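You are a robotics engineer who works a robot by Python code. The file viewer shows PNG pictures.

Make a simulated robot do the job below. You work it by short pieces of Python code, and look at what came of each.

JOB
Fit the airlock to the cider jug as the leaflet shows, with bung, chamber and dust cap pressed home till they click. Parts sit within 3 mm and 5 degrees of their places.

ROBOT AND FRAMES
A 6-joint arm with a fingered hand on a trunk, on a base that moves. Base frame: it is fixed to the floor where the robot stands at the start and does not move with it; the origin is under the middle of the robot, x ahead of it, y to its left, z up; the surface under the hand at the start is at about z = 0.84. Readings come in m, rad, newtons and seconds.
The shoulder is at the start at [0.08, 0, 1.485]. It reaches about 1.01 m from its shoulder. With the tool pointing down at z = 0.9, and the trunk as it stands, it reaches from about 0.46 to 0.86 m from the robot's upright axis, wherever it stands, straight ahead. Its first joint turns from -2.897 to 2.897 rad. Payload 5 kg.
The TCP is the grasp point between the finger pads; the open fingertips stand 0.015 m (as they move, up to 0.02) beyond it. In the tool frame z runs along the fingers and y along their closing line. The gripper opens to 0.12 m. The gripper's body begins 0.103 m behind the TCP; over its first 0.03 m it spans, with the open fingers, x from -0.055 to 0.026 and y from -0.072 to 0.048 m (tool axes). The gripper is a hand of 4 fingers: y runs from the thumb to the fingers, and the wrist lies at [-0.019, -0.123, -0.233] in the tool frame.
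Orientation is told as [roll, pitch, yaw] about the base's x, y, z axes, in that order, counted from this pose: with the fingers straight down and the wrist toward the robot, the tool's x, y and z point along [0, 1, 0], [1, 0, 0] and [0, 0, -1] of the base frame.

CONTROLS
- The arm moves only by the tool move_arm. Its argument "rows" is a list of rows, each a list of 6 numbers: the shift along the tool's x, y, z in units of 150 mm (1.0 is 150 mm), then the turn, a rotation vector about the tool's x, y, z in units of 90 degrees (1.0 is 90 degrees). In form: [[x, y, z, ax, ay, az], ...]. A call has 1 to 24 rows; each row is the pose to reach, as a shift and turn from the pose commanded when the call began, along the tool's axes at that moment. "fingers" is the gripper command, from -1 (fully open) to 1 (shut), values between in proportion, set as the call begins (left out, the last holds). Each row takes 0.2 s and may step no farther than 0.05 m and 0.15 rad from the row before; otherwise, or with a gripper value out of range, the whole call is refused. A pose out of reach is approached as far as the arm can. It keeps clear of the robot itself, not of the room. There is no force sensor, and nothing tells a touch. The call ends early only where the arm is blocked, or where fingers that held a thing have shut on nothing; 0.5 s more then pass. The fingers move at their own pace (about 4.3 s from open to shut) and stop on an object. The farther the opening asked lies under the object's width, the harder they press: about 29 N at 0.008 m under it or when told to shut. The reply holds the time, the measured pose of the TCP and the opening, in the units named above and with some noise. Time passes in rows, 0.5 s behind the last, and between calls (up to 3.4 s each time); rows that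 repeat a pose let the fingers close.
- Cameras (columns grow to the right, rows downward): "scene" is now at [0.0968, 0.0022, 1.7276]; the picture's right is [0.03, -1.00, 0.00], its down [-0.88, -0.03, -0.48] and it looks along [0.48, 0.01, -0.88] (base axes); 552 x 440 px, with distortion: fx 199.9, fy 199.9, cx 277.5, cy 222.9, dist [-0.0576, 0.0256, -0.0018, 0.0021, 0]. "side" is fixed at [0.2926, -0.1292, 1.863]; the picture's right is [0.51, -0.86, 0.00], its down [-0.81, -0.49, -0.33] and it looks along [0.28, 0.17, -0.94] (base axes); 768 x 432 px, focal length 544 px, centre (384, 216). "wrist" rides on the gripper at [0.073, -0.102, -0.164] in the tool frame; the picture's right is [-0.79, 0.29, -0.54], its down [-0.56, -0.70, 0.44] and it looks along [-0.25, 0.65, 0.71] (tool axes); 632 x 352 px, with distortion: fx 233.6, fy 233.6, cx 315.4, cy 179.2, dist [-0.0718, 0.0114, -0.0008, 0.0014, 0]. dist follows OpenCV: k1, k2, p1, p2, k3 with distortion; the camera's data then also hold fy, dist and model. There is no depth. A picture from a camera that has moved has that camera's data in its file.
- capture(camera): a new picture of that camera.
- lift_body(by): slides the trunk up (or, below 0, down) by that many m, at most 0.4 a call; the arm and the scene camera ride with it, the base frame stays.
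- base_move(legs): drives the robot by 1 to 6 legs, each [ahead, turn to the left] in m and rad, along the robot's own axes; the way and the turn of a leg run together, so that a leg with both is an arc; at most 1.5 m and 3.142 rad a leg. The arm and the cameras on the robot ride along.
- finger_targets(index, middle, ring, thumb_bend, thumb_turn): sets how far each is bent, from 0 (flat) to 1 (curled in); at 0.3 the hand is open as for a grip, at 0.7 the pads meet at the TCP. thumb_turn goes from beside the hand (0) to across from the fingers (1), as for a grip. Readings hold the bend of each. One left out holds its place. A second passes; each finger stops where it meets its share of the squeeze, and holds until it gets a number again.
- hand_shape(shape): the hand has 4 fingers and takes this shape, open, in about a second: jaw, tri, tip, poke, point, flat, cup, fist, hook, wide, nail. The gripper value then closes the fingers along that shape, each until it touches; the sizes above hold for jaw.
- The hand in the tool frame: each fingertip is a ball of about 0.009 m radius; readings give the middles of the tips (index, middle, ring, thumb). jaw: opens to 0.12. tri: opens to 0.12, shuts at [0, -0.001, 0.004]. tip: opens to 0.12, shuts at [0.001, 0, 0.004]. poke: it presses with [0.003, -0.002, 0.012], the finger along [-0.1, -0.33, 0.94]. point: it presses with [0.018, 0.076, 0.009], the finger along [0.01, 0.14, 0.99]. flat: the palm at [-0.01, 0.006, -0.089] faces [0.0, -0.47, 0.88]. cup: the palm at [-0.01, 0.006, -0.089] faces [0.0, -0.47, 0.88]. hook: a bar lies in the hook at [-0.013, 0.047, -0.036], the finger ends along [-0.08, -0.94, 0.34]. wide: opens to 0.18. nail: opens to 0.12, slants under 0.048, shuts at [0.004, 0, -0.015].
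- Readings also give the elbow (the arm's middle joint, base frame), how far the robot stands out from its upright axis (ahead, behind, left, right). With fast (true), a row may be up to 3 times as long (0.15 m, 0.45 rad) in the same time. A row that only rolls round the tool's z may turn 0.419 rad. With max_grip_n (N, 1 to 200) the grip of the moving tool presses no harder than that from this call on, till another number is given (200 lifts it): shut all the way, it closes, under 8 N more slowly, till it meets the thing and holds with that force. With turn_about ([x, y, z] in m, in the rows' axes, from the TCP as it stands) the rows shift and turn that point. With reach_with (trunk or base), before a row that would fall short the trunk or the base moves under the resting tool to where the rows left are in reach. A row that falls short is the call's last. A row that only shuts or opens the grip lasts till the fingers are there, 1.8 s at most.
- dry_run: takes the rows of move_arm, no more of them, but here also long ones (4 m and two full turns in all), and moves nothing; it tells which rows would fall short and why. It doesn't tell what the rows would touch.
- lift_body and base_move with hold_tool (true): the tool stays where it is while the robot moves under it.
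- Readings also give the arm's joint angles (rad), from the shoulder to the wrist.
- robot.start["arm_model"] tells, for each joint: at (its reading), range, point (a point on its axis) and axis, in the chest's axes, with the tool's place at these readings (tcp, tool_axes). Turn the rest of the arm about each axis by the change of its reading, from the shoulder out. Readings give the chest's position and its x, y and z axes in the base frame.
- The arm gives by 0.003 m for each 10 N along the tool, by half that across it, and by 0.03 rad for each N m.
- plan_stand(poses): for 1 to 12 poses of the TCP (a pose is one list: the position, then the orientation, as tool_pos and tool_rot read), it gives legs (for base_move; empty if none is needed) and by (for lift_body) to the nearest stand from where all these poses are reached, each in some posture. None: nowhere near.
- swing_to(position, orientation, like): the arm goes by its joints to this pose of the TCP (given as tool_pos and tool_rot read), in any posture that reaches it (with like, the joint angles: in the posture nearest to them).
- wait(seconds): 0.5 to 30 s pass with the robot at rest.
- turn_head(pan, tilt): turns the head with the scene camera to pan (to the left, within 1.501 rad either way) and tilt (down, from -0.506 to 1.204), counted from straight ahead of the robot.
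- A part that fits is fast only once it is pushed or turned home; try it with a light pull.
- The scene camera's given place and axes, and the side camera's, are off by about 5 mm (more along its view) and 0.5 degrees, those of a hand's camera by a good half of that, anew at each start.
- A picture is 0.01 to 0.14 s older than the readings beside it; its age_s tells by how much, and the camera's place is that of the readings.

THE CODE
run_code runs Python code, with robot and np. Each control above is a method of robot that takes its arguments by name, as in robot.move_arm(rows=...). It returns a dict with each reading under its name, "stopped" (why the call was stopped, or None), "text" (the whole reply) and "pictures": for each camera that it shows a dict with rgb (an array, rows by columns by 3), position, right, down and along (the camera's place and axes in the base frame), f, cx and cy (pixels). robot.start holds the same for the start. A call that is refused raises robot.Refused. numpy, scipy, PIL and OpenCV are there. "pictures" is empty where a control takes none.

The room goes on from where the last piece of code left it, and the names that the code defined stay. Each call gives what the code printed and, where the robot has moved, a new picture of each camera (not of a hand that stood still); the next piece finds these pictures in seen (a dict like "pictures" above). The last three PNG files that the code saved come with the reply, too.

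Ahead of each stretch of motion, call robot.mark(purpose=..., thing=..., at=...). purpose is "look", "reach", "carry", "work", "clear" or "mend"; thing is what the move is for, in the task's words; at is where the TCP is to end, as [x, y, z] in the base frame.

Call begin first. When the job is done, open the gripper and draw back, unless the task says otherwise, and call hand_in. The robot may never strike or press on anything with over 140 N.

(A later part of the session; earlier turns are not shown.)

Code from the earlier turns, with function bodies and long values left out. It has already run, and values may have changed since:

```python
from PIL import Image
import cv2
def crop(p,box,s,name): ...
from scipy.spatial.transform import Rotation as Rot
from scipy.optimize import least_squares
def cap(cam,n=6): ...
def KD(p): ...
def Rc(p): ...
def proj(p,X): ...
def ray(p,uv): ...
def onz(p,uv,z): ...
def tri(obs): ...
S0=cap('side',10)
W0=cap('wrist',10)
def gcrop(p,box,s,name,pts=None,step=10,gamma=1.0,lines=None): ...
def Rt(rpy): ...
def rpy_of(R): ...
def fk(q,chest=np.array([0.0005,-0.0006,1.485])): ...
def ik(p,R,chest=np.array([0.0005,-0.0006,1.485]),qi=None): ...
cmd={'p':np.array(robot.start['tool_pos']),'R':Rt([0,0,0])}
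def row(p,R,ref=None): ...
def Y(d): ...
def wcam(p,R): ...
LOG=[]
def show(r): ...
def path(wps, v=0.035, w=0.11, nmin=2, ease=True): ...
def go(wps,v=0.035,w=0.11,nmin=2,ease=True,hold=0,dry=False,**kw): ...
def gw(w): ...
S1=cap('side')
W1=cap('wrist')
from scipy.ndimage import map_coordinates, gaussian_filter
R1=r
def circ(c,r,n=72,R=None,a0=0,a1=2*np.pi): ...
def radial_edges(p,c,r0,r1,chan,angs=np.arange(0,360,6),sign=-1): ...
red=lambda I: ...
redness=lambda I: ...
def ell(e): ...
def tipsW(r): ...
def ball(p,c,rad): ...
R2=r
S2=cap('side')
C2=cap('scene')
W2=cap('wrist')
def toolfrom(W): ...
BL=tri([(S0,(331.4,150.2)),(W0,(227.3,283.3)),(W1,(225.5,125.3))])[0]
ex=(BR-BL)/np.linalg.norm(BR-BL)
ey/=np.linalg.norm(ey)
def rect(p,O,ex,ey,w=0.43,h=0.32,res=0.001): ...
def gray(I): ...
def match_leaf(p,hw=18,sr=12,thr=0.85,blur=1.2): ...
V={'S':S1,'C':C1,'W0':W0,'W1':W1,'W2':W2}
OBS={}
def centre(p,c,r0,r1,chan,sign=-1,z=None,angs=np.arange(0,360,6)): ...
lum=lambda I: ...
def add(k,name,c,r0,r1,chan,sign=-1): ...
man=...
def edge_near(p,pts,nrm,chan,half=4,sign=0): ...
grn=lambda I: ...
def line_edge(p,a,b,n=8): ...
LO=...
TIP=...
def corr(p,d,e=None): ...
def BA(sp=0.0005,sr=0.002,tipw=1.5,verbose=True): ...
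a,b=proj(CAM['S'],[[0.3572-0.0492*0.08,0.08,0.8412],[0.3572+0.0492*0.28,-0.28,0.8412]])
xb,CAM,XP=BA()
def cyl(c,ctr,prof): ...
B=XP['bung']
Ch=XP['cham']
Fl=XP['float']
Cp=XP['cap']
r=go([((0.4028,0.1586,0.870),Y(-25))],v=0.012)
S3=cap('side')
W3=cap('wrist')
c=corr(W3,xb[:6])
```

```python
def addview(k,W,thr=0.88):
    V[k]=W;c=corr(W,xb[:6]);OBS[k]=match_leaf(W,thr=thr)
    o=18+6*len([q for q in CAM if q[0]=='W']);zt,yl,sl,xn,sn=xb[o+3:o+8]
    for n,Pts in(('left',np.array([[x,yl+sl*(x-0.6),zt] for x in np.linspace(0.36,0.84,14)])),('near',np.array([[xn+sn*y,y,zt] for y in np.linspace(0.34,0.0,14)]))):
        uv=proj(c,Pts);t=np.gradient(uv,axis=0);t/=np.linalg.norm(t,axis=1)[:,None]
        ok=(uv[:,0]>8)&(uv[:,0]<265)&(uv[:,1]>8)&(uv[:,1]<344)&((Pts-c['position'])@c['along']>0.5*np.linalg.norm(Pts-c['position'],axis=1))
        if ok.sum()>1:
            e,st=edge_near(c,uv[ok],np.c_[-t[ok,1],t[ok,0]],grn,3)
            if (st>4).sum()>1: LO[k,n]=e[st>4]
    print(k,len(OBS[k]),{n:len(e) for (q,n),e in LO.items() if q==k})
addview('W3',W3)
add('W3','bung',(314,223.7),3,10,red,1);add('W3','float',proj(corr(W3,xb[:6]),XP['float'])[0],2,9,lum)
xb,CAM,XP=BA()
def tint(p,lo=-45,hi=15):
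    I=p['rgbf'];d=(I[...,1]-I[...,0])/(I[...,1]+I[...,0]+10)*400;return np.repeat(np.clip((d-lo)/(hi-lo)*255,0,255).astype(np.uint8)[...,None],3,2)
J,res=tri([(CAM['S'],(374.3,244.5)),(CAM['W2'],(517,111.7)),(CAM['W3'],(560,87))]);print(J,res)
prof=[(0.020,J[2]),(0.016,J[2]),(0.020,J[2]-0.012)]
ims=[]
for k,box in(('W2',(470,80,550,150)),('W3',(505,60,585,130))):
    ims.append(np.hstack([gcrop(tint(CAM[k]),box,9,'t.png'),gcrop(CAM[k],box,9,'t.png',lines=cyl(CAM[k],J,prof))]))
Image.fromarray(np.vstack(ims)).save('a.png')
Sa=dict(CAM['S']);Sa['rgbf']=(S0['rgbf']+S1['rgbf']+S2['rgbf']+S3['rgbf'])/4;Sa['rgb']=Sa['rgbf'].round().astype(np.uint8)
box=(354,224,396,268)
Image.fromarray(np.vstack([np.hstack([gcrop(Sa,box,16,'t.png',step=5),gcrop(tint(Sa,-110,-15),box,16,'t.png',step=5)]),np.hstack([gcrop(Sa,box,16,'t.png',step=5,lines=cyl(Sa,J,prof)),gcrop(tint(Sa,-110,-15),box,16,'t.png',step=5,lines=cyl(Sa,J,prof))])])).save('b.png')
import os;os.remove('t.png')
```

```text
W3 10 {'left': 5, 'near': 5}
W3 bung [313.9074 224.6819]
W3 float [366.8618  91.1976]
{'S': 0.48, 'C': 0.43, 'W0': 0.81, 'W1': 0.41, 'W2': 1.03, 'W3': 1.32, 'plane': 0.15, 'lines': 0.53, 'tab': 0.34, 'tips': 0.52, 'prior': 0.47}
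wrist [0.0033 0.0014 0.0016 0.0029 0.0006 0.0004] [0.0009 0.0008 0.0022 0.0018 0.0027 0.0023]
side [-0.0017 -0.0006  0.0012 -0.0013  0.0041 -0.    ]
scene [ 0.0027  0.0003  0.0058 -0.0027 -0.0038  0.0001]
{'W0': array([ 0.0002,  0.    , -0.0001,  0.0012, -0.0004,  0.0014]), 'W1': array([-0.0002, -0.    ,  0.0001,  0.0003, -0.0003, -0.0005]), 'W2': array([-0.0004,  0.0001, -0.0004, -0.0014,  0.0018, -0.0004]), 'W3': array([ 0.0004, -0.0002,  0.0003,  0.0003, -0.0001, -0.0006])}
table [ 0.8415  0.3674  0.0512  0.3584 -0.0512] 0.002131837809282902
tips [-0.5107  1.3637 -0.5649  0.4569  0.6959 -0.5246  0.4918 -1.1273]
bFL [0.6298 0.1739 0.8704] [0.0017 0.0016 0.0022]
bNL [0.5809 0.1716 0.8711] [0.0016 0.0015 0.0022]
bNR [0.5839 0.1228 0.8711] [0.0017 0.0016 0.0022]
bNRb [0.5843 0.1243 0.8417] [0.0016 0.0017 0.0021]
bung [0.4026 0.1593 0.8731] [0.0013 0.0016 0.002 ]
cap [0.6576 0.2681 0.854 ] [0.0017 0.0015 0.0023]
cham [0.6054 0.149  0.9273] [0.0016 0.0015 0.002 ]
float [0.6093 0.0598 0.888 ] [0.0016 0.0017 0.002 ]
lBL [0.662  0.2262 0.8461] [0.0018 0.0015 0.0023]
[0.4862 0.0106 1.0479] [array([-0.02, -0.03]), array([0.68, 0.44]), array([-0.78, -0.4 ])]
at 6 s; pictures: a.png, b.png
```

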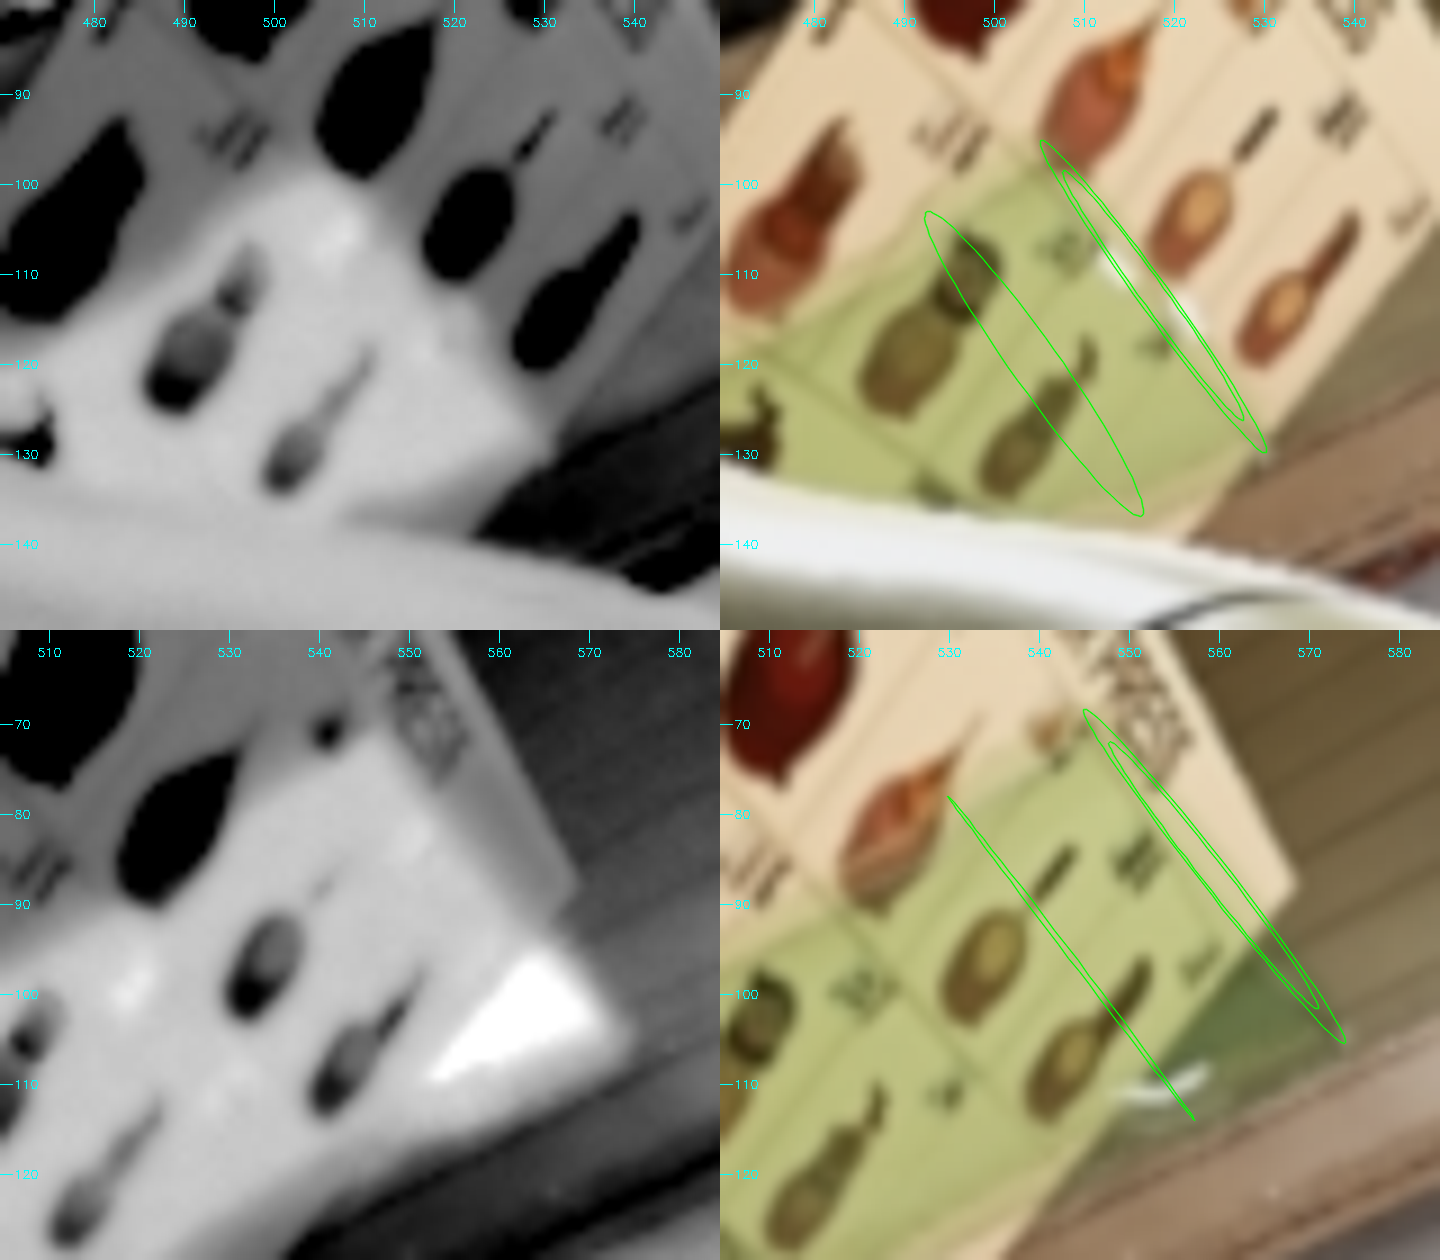

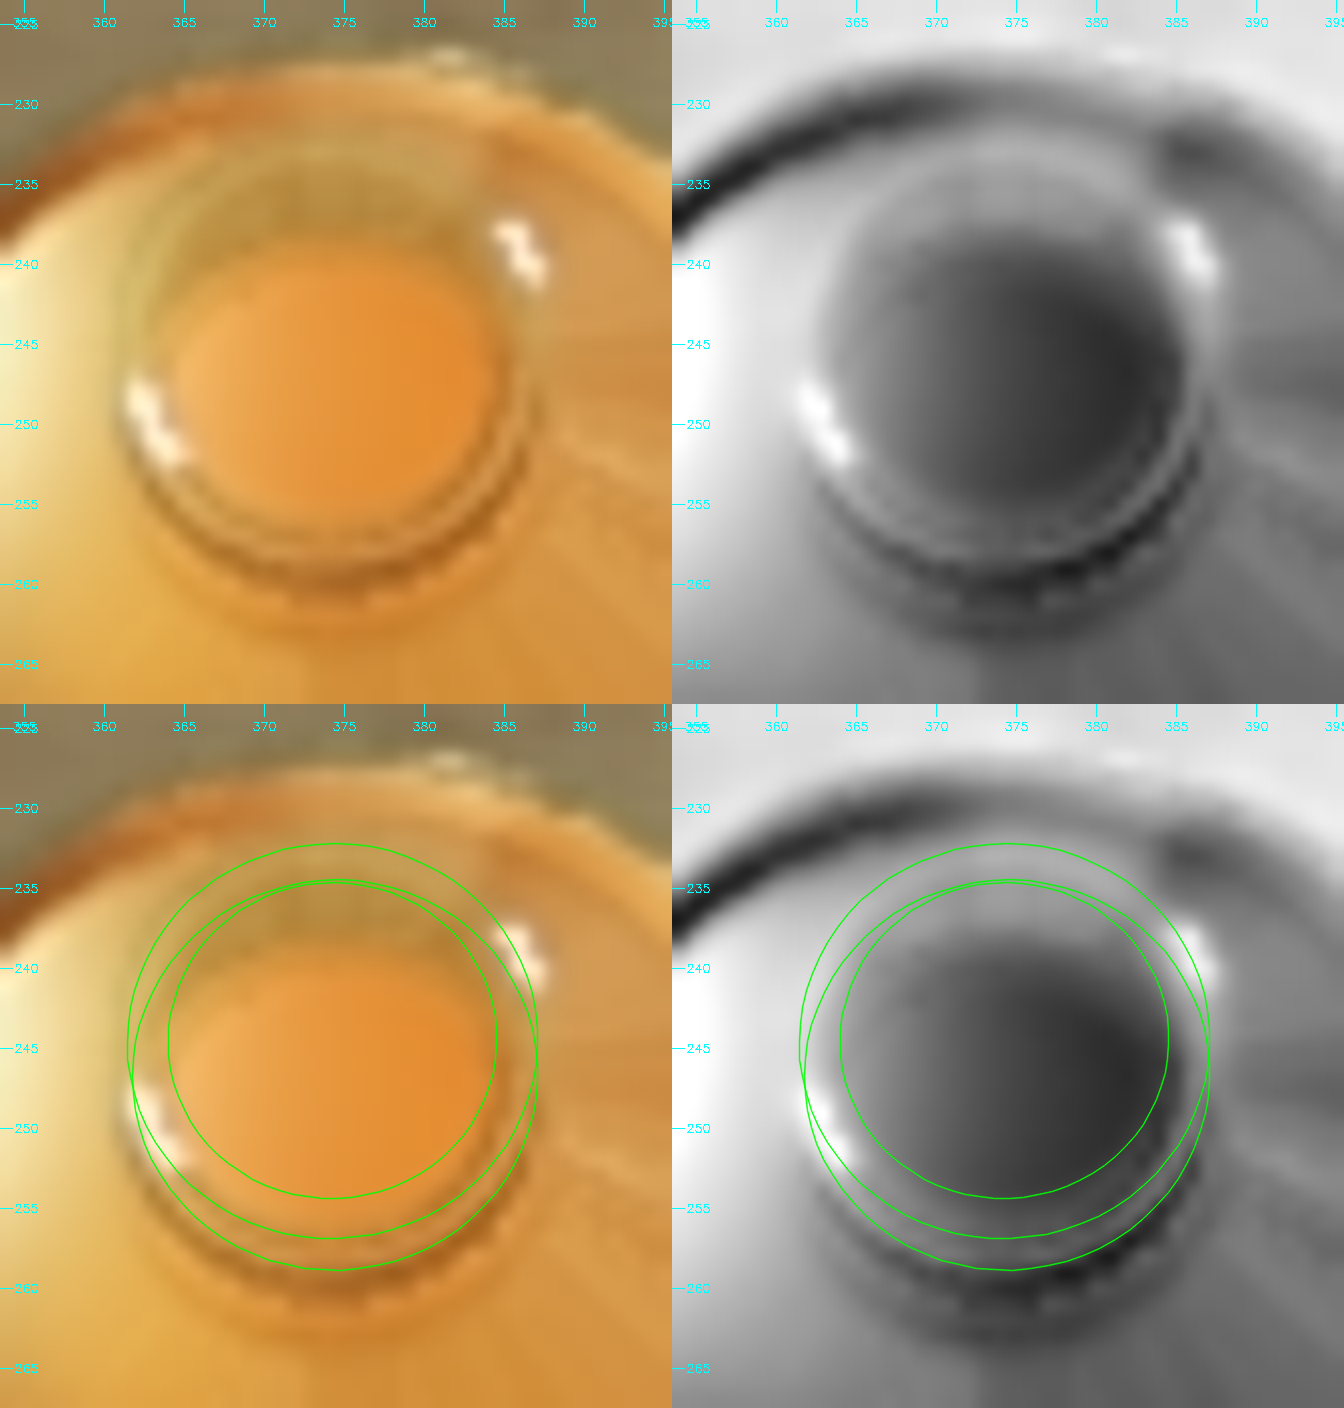

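```python
def grip(v,n=1,**kw):
    r=robot.move_arm(rows=[[0.]*6]*n,fingers=float(v),**kw);LOG.append(({k:np.copy(x) for k,x in cmd.items()},{k:x for k,x in r.items() if k!='pictures'}));show(r);return r
r=grip(1.0);R4=r
W4=cap('wrist',10)
print(toolfrom(W4)[0],rpy_of(toolfrom(W4)[1]))
c=corr(W4,xb[:6]);B=XP['bung']
box=(265,175,365,290)
Image.fromarray(np.hstack([gcrop(c,box,7,'a.png',gamma=0.5),gcrop(c,box,7,'a.png',lines=[ball(c,t,0.009) for t in tipsW(r)]+cyl(c,B,[(0.0205,B[2]),(0.006,B[2]),(0.0205,B[2]-0.015)]),gamma=0.5)])).save('a.png')
```

```text
stopped None | pos [0.4015, 0.1595, 0.8696] rot [-0.002, 0.002, -0.44] w 0.0272 | cmd [0.4028 0.1586 0.87  ] [ 0.      0.     -0.4363]
   tips [[0.0105, 0.022, 0.0052], [-0.0116, 0.023, 0.0043], [-0.0328, -0.0079, -0.0733], [0.0006, -0.0269, 0.0034]] q [-0.761, -0.243, 0.0, 1.993, -0.595, -1.499, 1.166] chest [0.0008, -0.0007, 1.4843] t 8.3
[0.401  0.1587 0.8687] [-0.0015  0.0033 -0.4409]
at 8 s; pictures: scene, wrist, side, a.png
```

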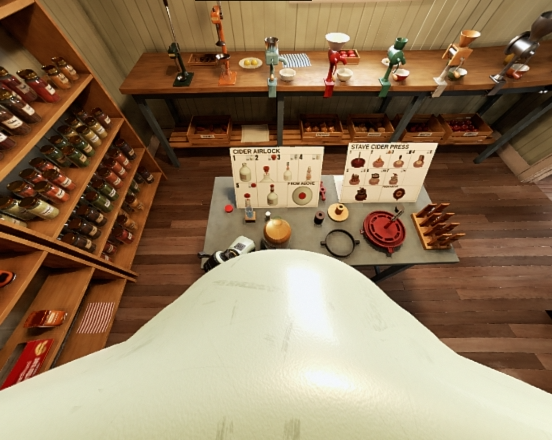

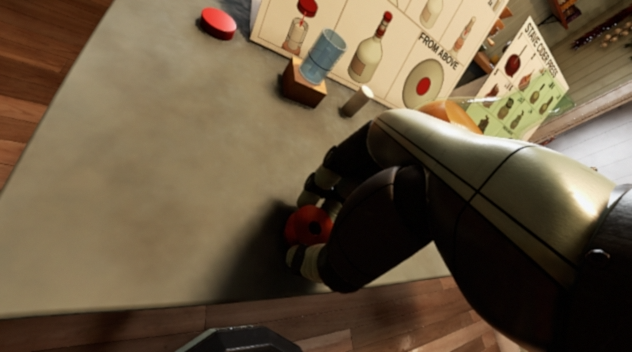

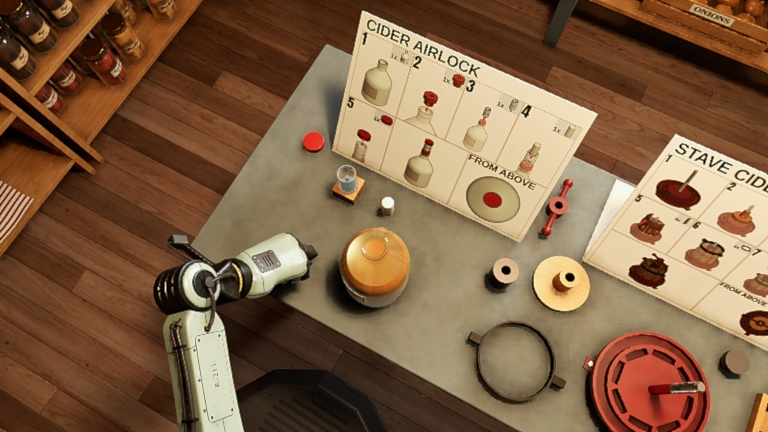

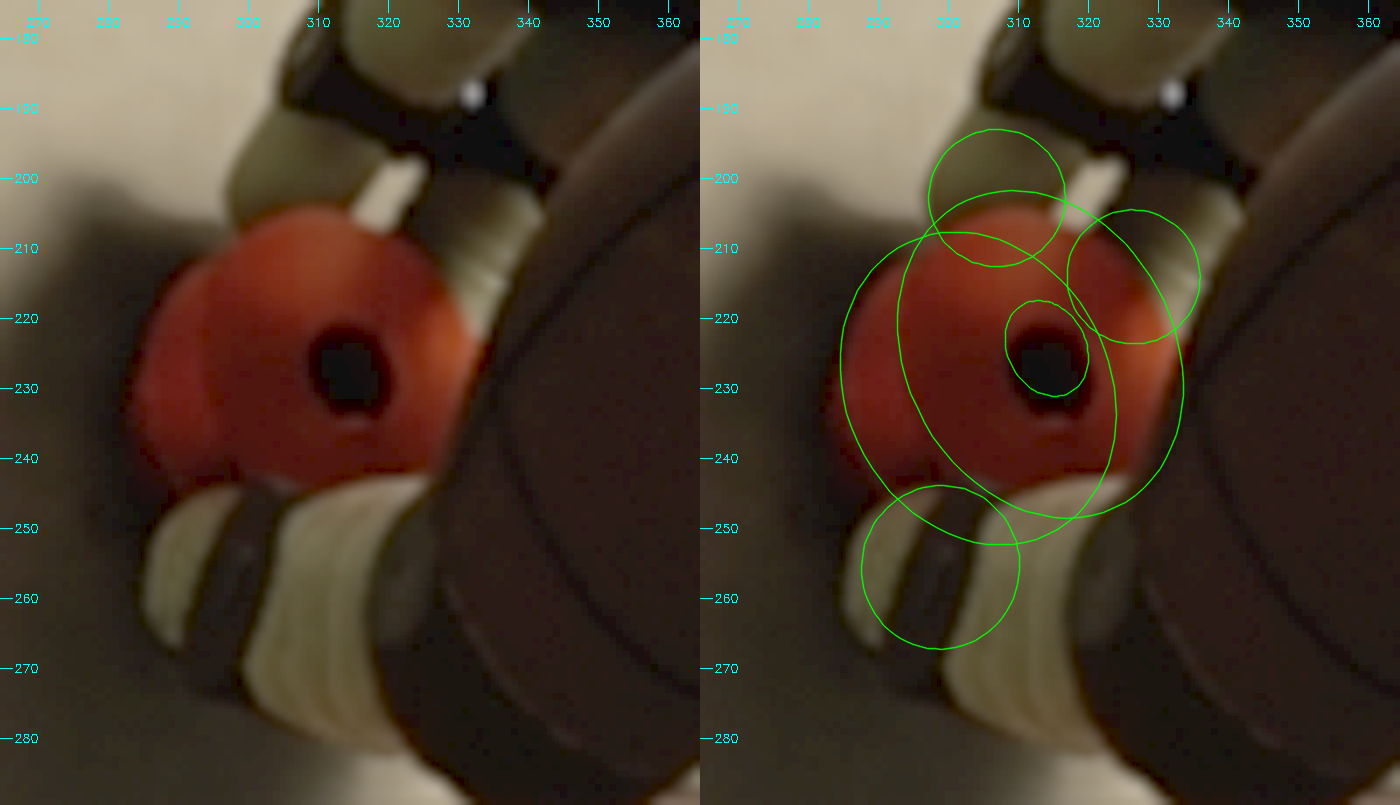

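```python
h4,_=centre(W4,(314.5,227.7),3,10,red,1);print(h4)
c3=CAM['W3'];print(onz(c3,h4,B[2]),onz(c3,OBS['W3']['bung'],B[2]))
robot.mark(purpose='carry',thing='bung',at=[0.486,0.011,1.085])
r=robot.lift_body(by=0.072);cmd['p']=cmd['p']+[0,0,0.072];show(r);R5=r
W5=cap('wrist',10);S5=cap('side')
h5,_=centre(W5,h4,3,10,red,1);print(h5)
go([((0.415,0.14,1.06),Y(-22)),((0.45,0.075,1.10),Y(-15)),((0.487,0.011,1.092),Y(-10))],dry=True)
gcrop(W5,(265,175,365,290),9,'a.png',gamma=0.5)
```

```text
[314.5506 227.5098]
[0.4001 0.1589 0.8731] [0.4026 0.1593 0.8731]
stopped None | pos [0.4029, 0.1588, 0.943] rot [-0.002, 0.002, -0.44] w 0.027 | cmd [0.4028 0.1586 0.942 ] [ 0.      0.     -0.4363]
   tips [[0.0105, 0.022, 0.0052], [-0.0116, 0.023, 0.0043], [-0.0336, -0.0054, -0.0778], [0.0006, -0.0269, 0.0034]] q [-0.759, -0.244, 0.0, 1.993, -0.595, -1.497, 1.166] chest [0.0003, 0.0003, 1.5563] t 9.7
[314.6909 227.7748]
10 every row is in reach
fingertips at the last pose, as now bent (base frame): [[0.51, 0.018, 1.087], [0.507, -0.005, 1.087], [0.476, -0.02, 1.17], [0.46, 0.016, 1.089]]
at 10 s; pictures: scene, wrist, side, a.png
```

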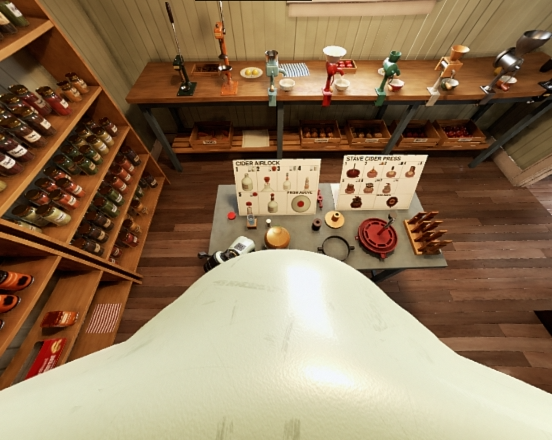

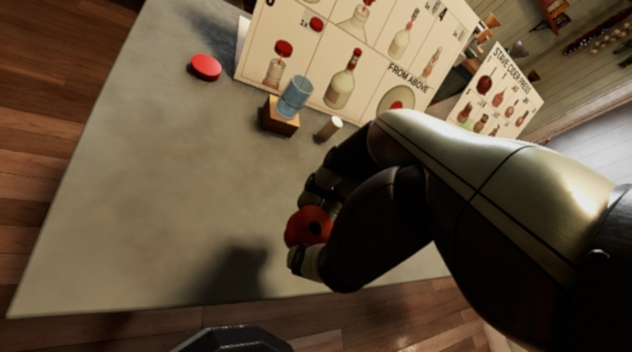

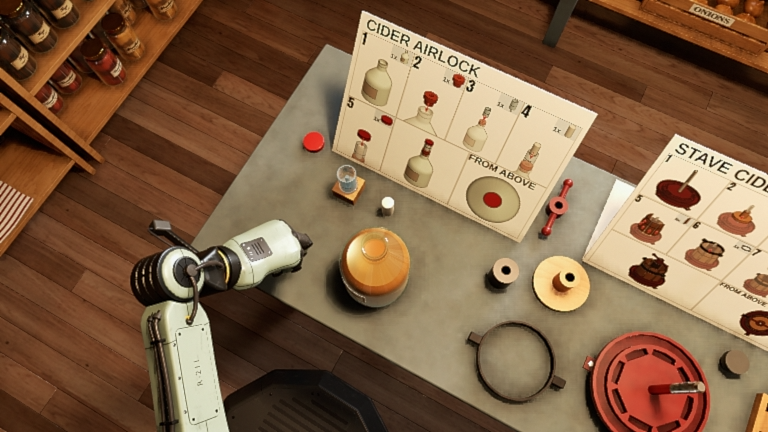

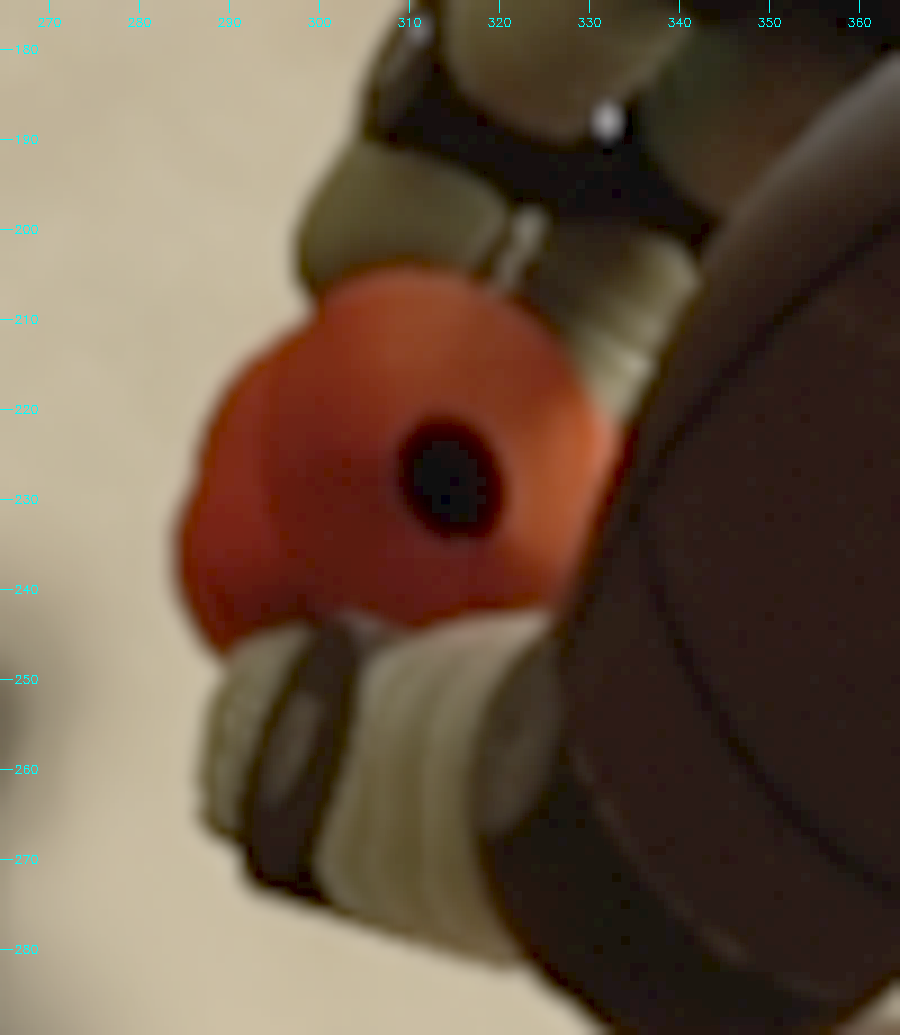

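```python
def tocam(c,X): return Rc(c)@(np.array(X)-c['position'])
def fromcam(c,x): return c['position']+Rc(c).T@x
bung_c=tocam(c3,onz(c3,h5,B[2]));up_c=Rc(c3)@np.array([0,0,1.])
cn=corr(wcam([0,0,0],Y(-10)),xb[:6]);off=fromcam(cn,bung_c);print(off,Rc(cn).T@up_c)
J=np.array([0.4862,0.0106,1.047])
tg=J+[0,0,0.032+0.012]-off;print(tg)
r=go([((0.415,0.14,1.06),Y(-22)),((0.45,0.075,1.10),Y(-15)),(tg,Y(-10))]);R6=r
W6=cap('wrist',10);S6=cap('side');C6=cap('scene')
print(toolfrom(W6)[0],rpy_of(toolfrom(W6)[1]))
h6,_=centre(W6,h4,3,10,red,1);print(h6)
c=corr(W6,xb[:6]);print(fromcam(c,bung_c))
box=(245,185,345,290)
Image.fromarray(np.hstack([gcrop(c,box,7,'a.png',gamma=0.6),gcrop(c,box,7,'a.png',lines=cyl(c,J,[(0.021,J[2]),(0.0165,J[2])]),gamma=0.6)])).save('a.png')
gcrop(c,(0,0,632,352),2.4,'b.png',step=50)
```

```text
[-0.0014 -0.0003  0.0042] [-0.0034 -0.0008  1.    ]
[0.4876 0.0109 1.0868]
stopped None | pos [0.486, 0.0129, 1.086] rot [0.003, 0.003, -0.176] w 0.027 | cmd [0.4876 0.0109 1.0868] [ 0.      0.     -0.1745]
   tips [[0.0105, 0.022, 0.0052], [-0.0116, 0.023, 0.0043], [-0.0336, -0.0054, -0.0778], [0.0006, -0.0269, 0.0034]] q [-0.049, -0.126, 0.0, 2.335, -0.131, -1.578, 0.182] chest [-0.0001, 0.0004, 1.5563] t 12.2
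[0.4866 0.0108 1.0873] [-0.0001  0.0031 -0.1778]
[314.7485 227.9007]
[0.4852 0.0105 1.0915]
at 12 s; pictures: scene, wrist, side, a.png, b.png
```

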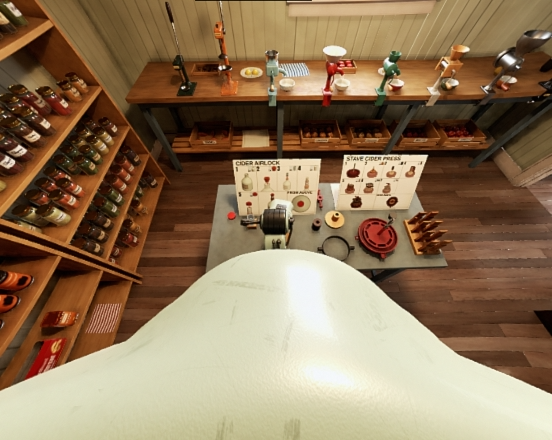

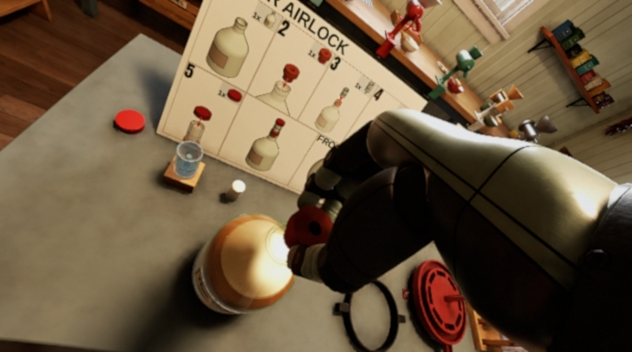

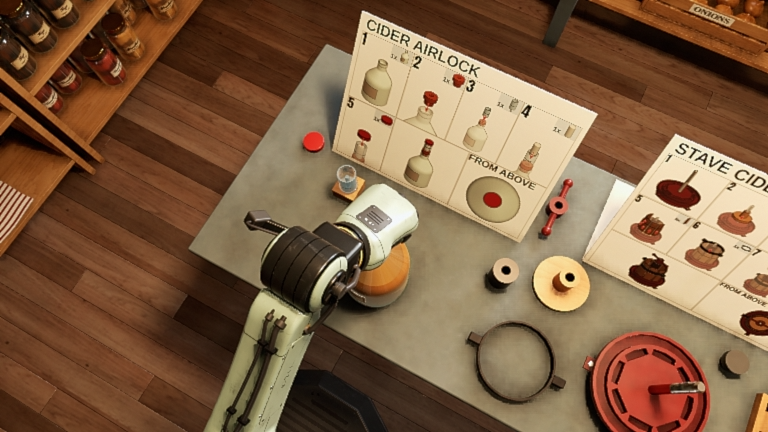

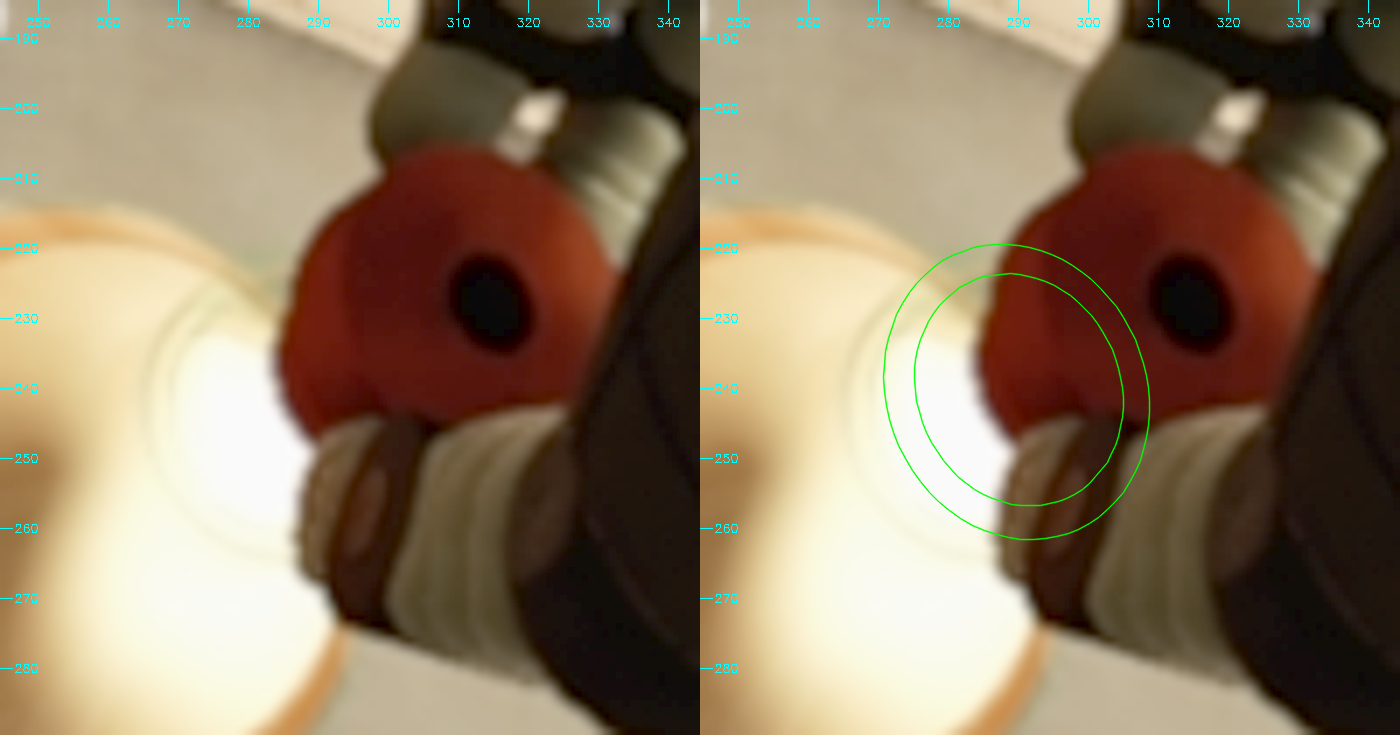

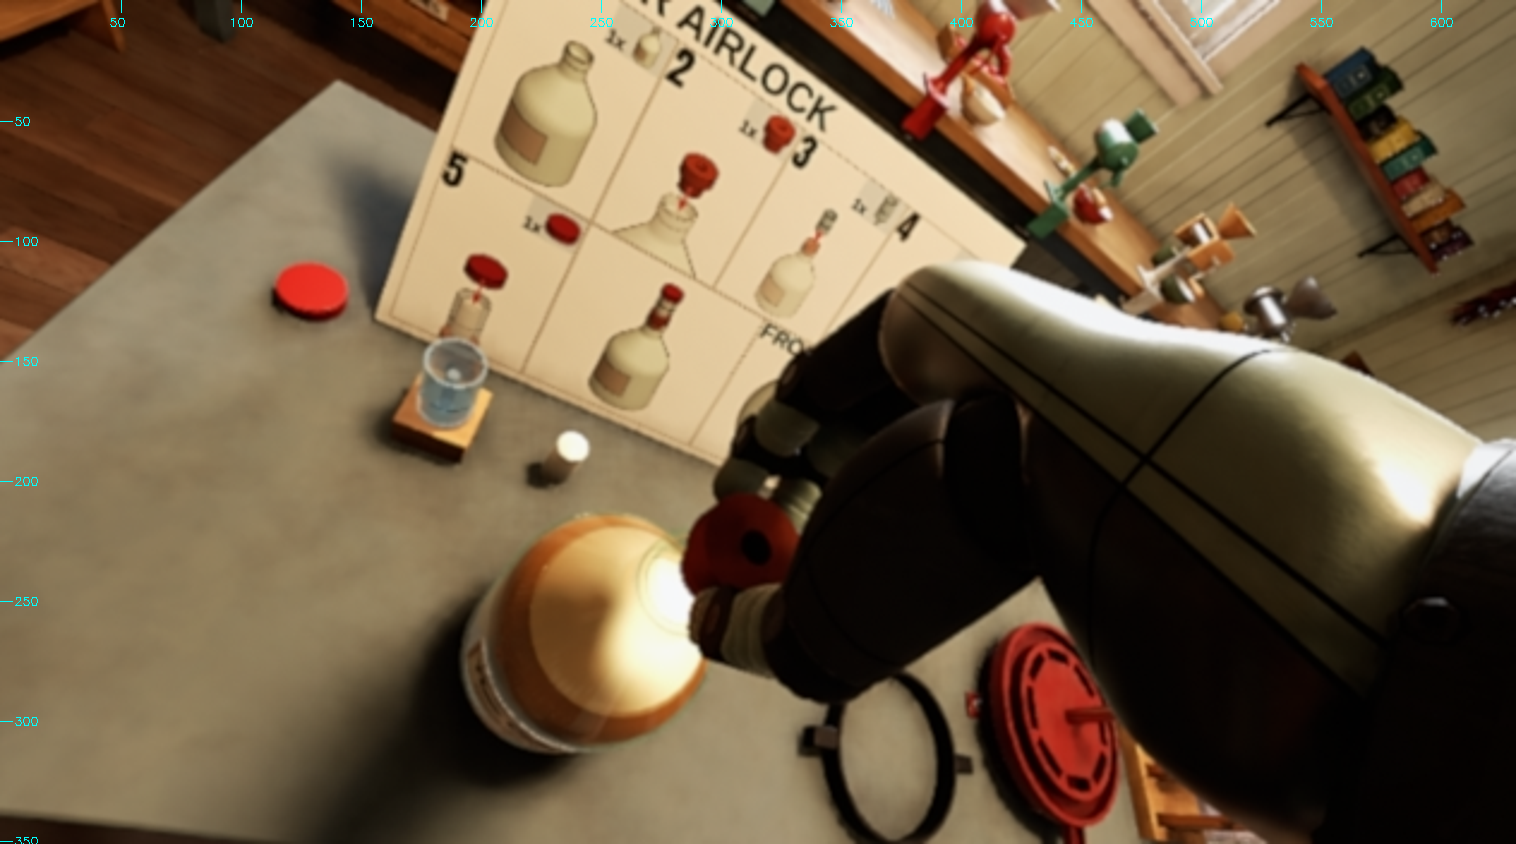

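```python
def addparts(k,which=('float','cap')):
    c=corr(V[k],xb[:6])
    if 'float' in which: add(k,'float',proj(c,XP['float'])[0],2,9,lum)
    if 'cap' in which:
        uv=proj(c,circ(XP['cap'],0.0205,37))[:-1];ct=uv.mean(0);n=(uv-ct)/np.linalg.norm(uv-ct,axis=1)[:,None]
        e,_=edge_near(c,uv,n,lambda I:I[...,0]**2-0.5*I[...,1]**2,3,-1);OBS[k]['cap']=np.array(ell(e)[0]);print(k,'cap',OBS[k]['cap'])
addview('W5',W5);addview('W6',W6);addparts('W5');addparts('W6')
xb,CAM,XP=BA()
def circ_edges(c,ctr,rad,chan,a0=0,a1=360,n=60,half=3,sign=0,R=None):
    Pn=circ(ctr,rad,n,R=R,a0=np.radians(a0),a1=np.radians(a1));uv=proj(c,Pn);t=np.gradient(uv,axis=0);t/=np.linalg.norm(t,axis=1)[:,None]
    nr=np.c_[-t[:,1],t[:,0]];nr*=np.sign(((uv-proj(c,ctr))*nr).sum(1))[:,None]
    return edge_near(c,uv,nr,chan,half,sign)
def fitc(c,e,z):
    Q=np.array([onz(c,x,z) for x in e])[:,:2]
    s=least_squares(lambda x:np.linalg.norm(Q-x[:2],axis=1)-x[2],np.r_[Q.mean(0),0.02],loss='cauchy',f_scale=0.0003);return s.x,np.median(np.abs(s.fun))
Sa.update({k:CAM['S'][k] for k in('position','right','down','along')})
Xc,res=tri([(Sa,(374.8,258.3)),(CAM['W6'],(256,257.5))]);print(Xc,res)
e1,_=circ_edges(Sa,Xc,0.048,grn,sign=-1);e2,_=circ_edges(CAM['W6'],Xc,0.048,grn,sign=-1,a0=-10,a1=235)
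for z in(Xc[2]-0.002,Xc[2],Xc[2]+0.002): print(z,fitc(Sa,e1,z),fitc(CAM['W6'],e2,z))
print('bung top',fromcam(CAM['W6'],bung_c),Rc(CAM['W6']).T@up_c)
print(tri([(CAM['S'],(374.4,244.5)),(CAM['W2'],(517,111.7)),(CAM['W3'],(559.5,87.3))]))
gcrop(CAM['W6'],(185,200,335,320),8,'a.png',pts=e2,gamma=1.6)
gcrop(Sa,(335,220,415,312),10,'b.png',pts=e1)
```

```text
W5 9 {'left': 11, 'near': 7}
W6 17 {'left': 8}
W5 float [336.7523 121.0272]
W5 cap [206.1209  64.1338]
W6 float [238.4163 185.7007]
W6 cap [129.7637 118.9742]
{'S': 0.53, 'C': 0.44, 'W0': 0.85, 'W1': 0.4, 'W2': 1.06, 'W3': 1.33, 'W5': 0.29, 'W6': 0.54, 'plane': 0.16, 'lines': 0.58, 'tab': 0.42, 'tips': 0.52, 'prior': 0.59}
wrist [ 0.0032  0.0013  0.0023  0.0037 -0.0005 -0.0003] [0.0009 0.0008 0.002  0.0017 0.0022 0.002 ]
side [-0.0026 -0.0017  0.0004 -0.0001  0.0027 -0.0014]
scene [ 0.0011  0.0002  0.0052 -0.0027 -0.0059 -0.0013]
{'W0': array([ 0.0002,  0.    ,  0.0002,  0.0004, -0.0005,  0.0012]), 'W1': array([-0.0005,  0.0002,  0.0005, -0.0002, -0.0011, -0.0004]), 'W2': array([-0.0006,  0.0003, -0.0001, -0.0016,  0.0011, -0.0004]), 'W3': array([ 0.0003, -0.    ,  0.0006, -0.0001, -0.0007, -0.0005]), 'W5': array([ 0.0003, -0.0004, -0.0008, -0.0004,  0.0008, -0.0008]), 'W6': array([ 0.0002, -0.0001, -0.0006,  0.0018,  0.0014,  0.0004])}
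table [ 0.8411  0.3667  0.0493  0.3582 -0.0493] 0.002022366687649865
tips [-0.6545  1.2538 -0.6506  0.3694  0.5537 -0.6257  0.41   -1.2054]
bFL [0.6301 0.1732 0.8703] [0.0015 0.0013 0.002 ]
bNL [0.5812 0.171  0.871 ] [0.0014 0.0013 0.002 ]
bNR [0.5841 0.1222 0.8711] [0.0015 0.0014 0.002 ]
bNRb [0.5846 0.1235 0.8414] [0.0015 0.0014 0.002 ]
bung [0.4028 0.159  0.8732] [0.0012 0.0014 0.0018]
cap [0.6581 0.2673 0.8542] [0.0015 0.0012 0.0021]
cham [0.6056 0.1484 0.9272] [0.0015 0.0013 0.0019]
float [0.6091 0.0594 0.8882] [0.0015 0.0014 0.0018]
lBL [0.6624 0.2254 0.846 ] [0.0016 0.0013 0.0021]
[0.4869 0.0125 0.9532] [array([-0.24,  0.61]), array([ 0.19, -0.9 ])]
0.9511933835282422 (array([0.4881, 0.014 , 0.0484]), np.float64(0.00034974864610107237)) (array([0.4894, 0.008 , 0.0497]), np.float64(0.0001815488666998856))
0.9531933835282422 (array([0.4877, 0.0137, 0.0483]), np.float64(0.00034914450401551944)) (array([0.4888, 0.0086, 0.0493]), np.float64(0.00018103964550579207))
0.9551933835282422 (array([0.4873, 0.0134, 0.0482]), np.float64(0.0003485280206296168)) (array([0.4882, 0.0092, 0.049 ]), np.float64(0.00018052042822041744))
bung top [0.4856 0.0104 1.0902] [ 0.001  -0.0024  1.    ]
(array([0.4862, 0.0102, 1.0478]), [array([-0.01,  0.09]), array([0.45, 0.42]), array([-0.58, -0.61])])
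at 12 s; pictures: a.png, b.png
```

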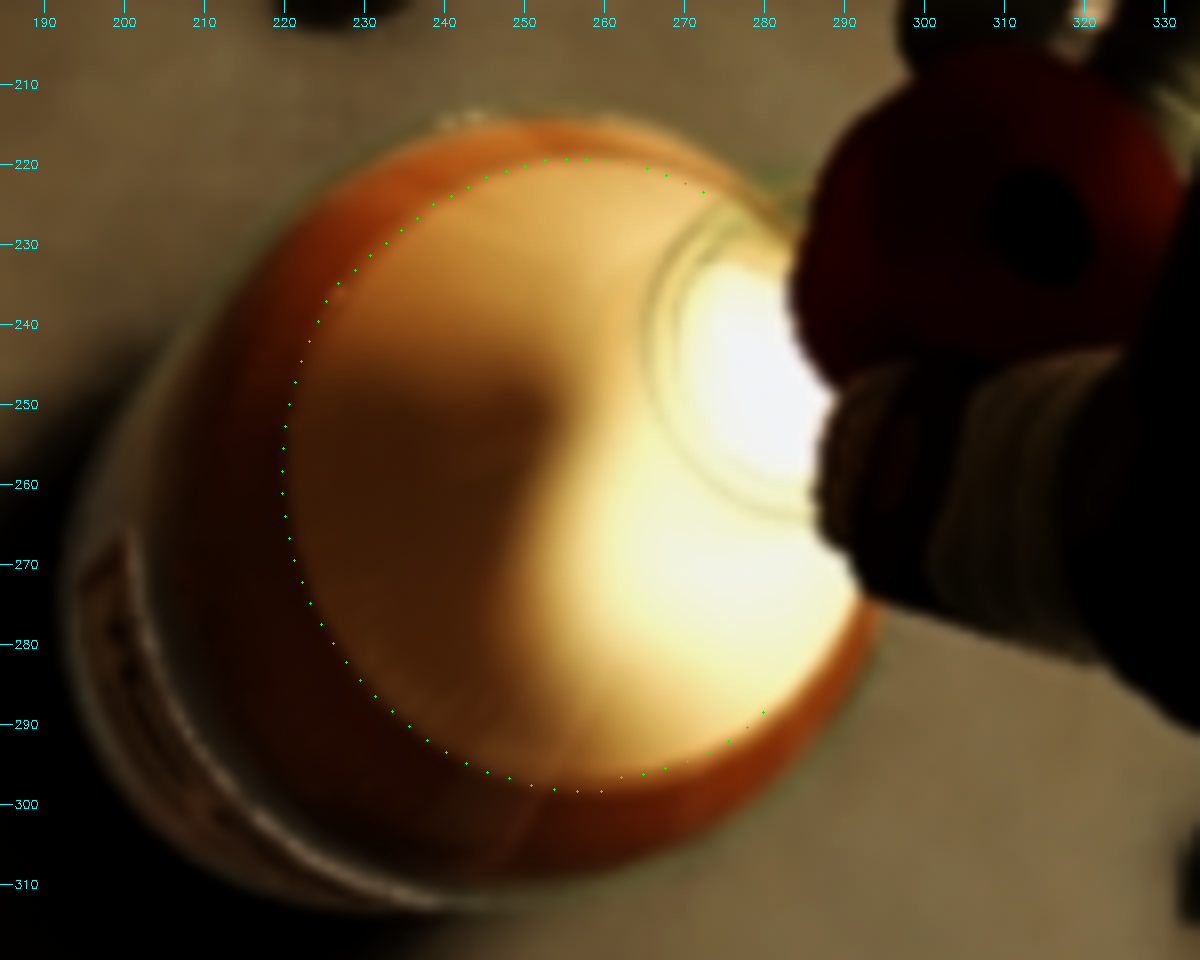

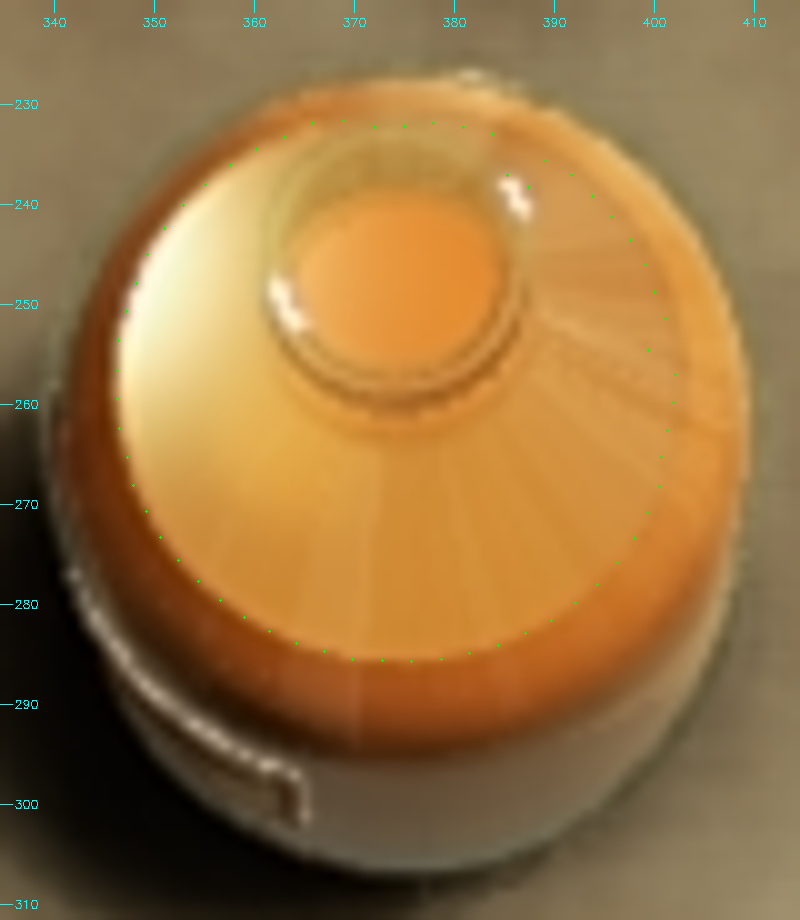

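```python
J=np.array([0.4864,0.0106,1.047])
def locate(W,verbose=True):
    # refine one wrist view against the known leaflet points and table edge
    c0=corr(W,xb[:6]);ob=match_leaf(W,thr=0.88);ns=[n for n in ob if n in XP]
    Xs=np.array([XP[n] for n in ns]);uv=np.array([ob[n] for n in ns])
    f=lambda e:np.r_[((proj(corr(W,xb[:6],e),Xs)-uv)/0.15).ravel(),e/np.r_[[0.0005]*3,[0.002]*3]]
    s=least_squares(f,np.zeros(6),loss='soft_l1',x_scale=0.001)
    if verbose: print('locate',len(ns),s.x,np.sqrt((s.fun[:-6]**2).mean())*0.15)
    return corr(W,xb[:6],s.x)
print(fromcam(locate(W6),bung_c))
p=cmd['p']+[0.0008,0.0002,0]
r=go([(p+[0,0,-0.006],cmd['R']),(p+[0,0,-0.018],cmd['R'])],v=0.005);R7=r
W7=cap('wrist',8);c=locate(W7)
print(toolfrom(W7)[0],rpy_of(toolfrom(W7)[1]))
h,_=centre(W7,h4,3,10,red,1);print(h,fromcam(c,bung_c))
box=(245,185,345,290)
def pair(c,box,lines,s=7,gamma=0.6,name='a.png',pts=None):
    Image.fromarray(np.hstack([gcrop(c,box,s,name,gamma=gamma),gcrop(c,box,s,name,lines=lines,gamma=gamma,pts=pts)])).save(name)
pair(c,box,cyl(c,J,[(0.021,J[2]),(0.021,J[2]-0.012)]))
```

```text
locate 17 [ 0.0001  0.0001 -0.0007  0.0016  0.001  -0.    ] 0.07100816819520375
[0.4855 0.0105 1.09  ]
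stopped None | pos [0.4878, 0.0125, 1.0675] rot [0.001, 0.003, -0.176] w 0.027 | cmd [0.4884 0.0111 1.0688] [ 0.      0.     -0.1745]
   tips [[0.0105, 0.022, 0.0052], [-0.0116, 0.023, 0.0043], [-0.0336, -0.0054, -0.0778], [0.0006, -0.0269, 0.0034]] q [-0.047, -0.148, 0.0, 2.295, -0.133, -1.517, 0.19] chest [0.0001, 0.0003, 1.5563] t 13.4
locate 16 [-0.0004 -0.0002  0.0002 -0.0012  0.0003 -0.0004] 0.11572238578530206
[0.4876 0.011  1.0686] [ 0.0013  0.0031 -0.1785]
[314.7534 227.9244] [0.4861 0.01   1.0726]
at 13 s; pictures: scene, wrist, side, a.png
```

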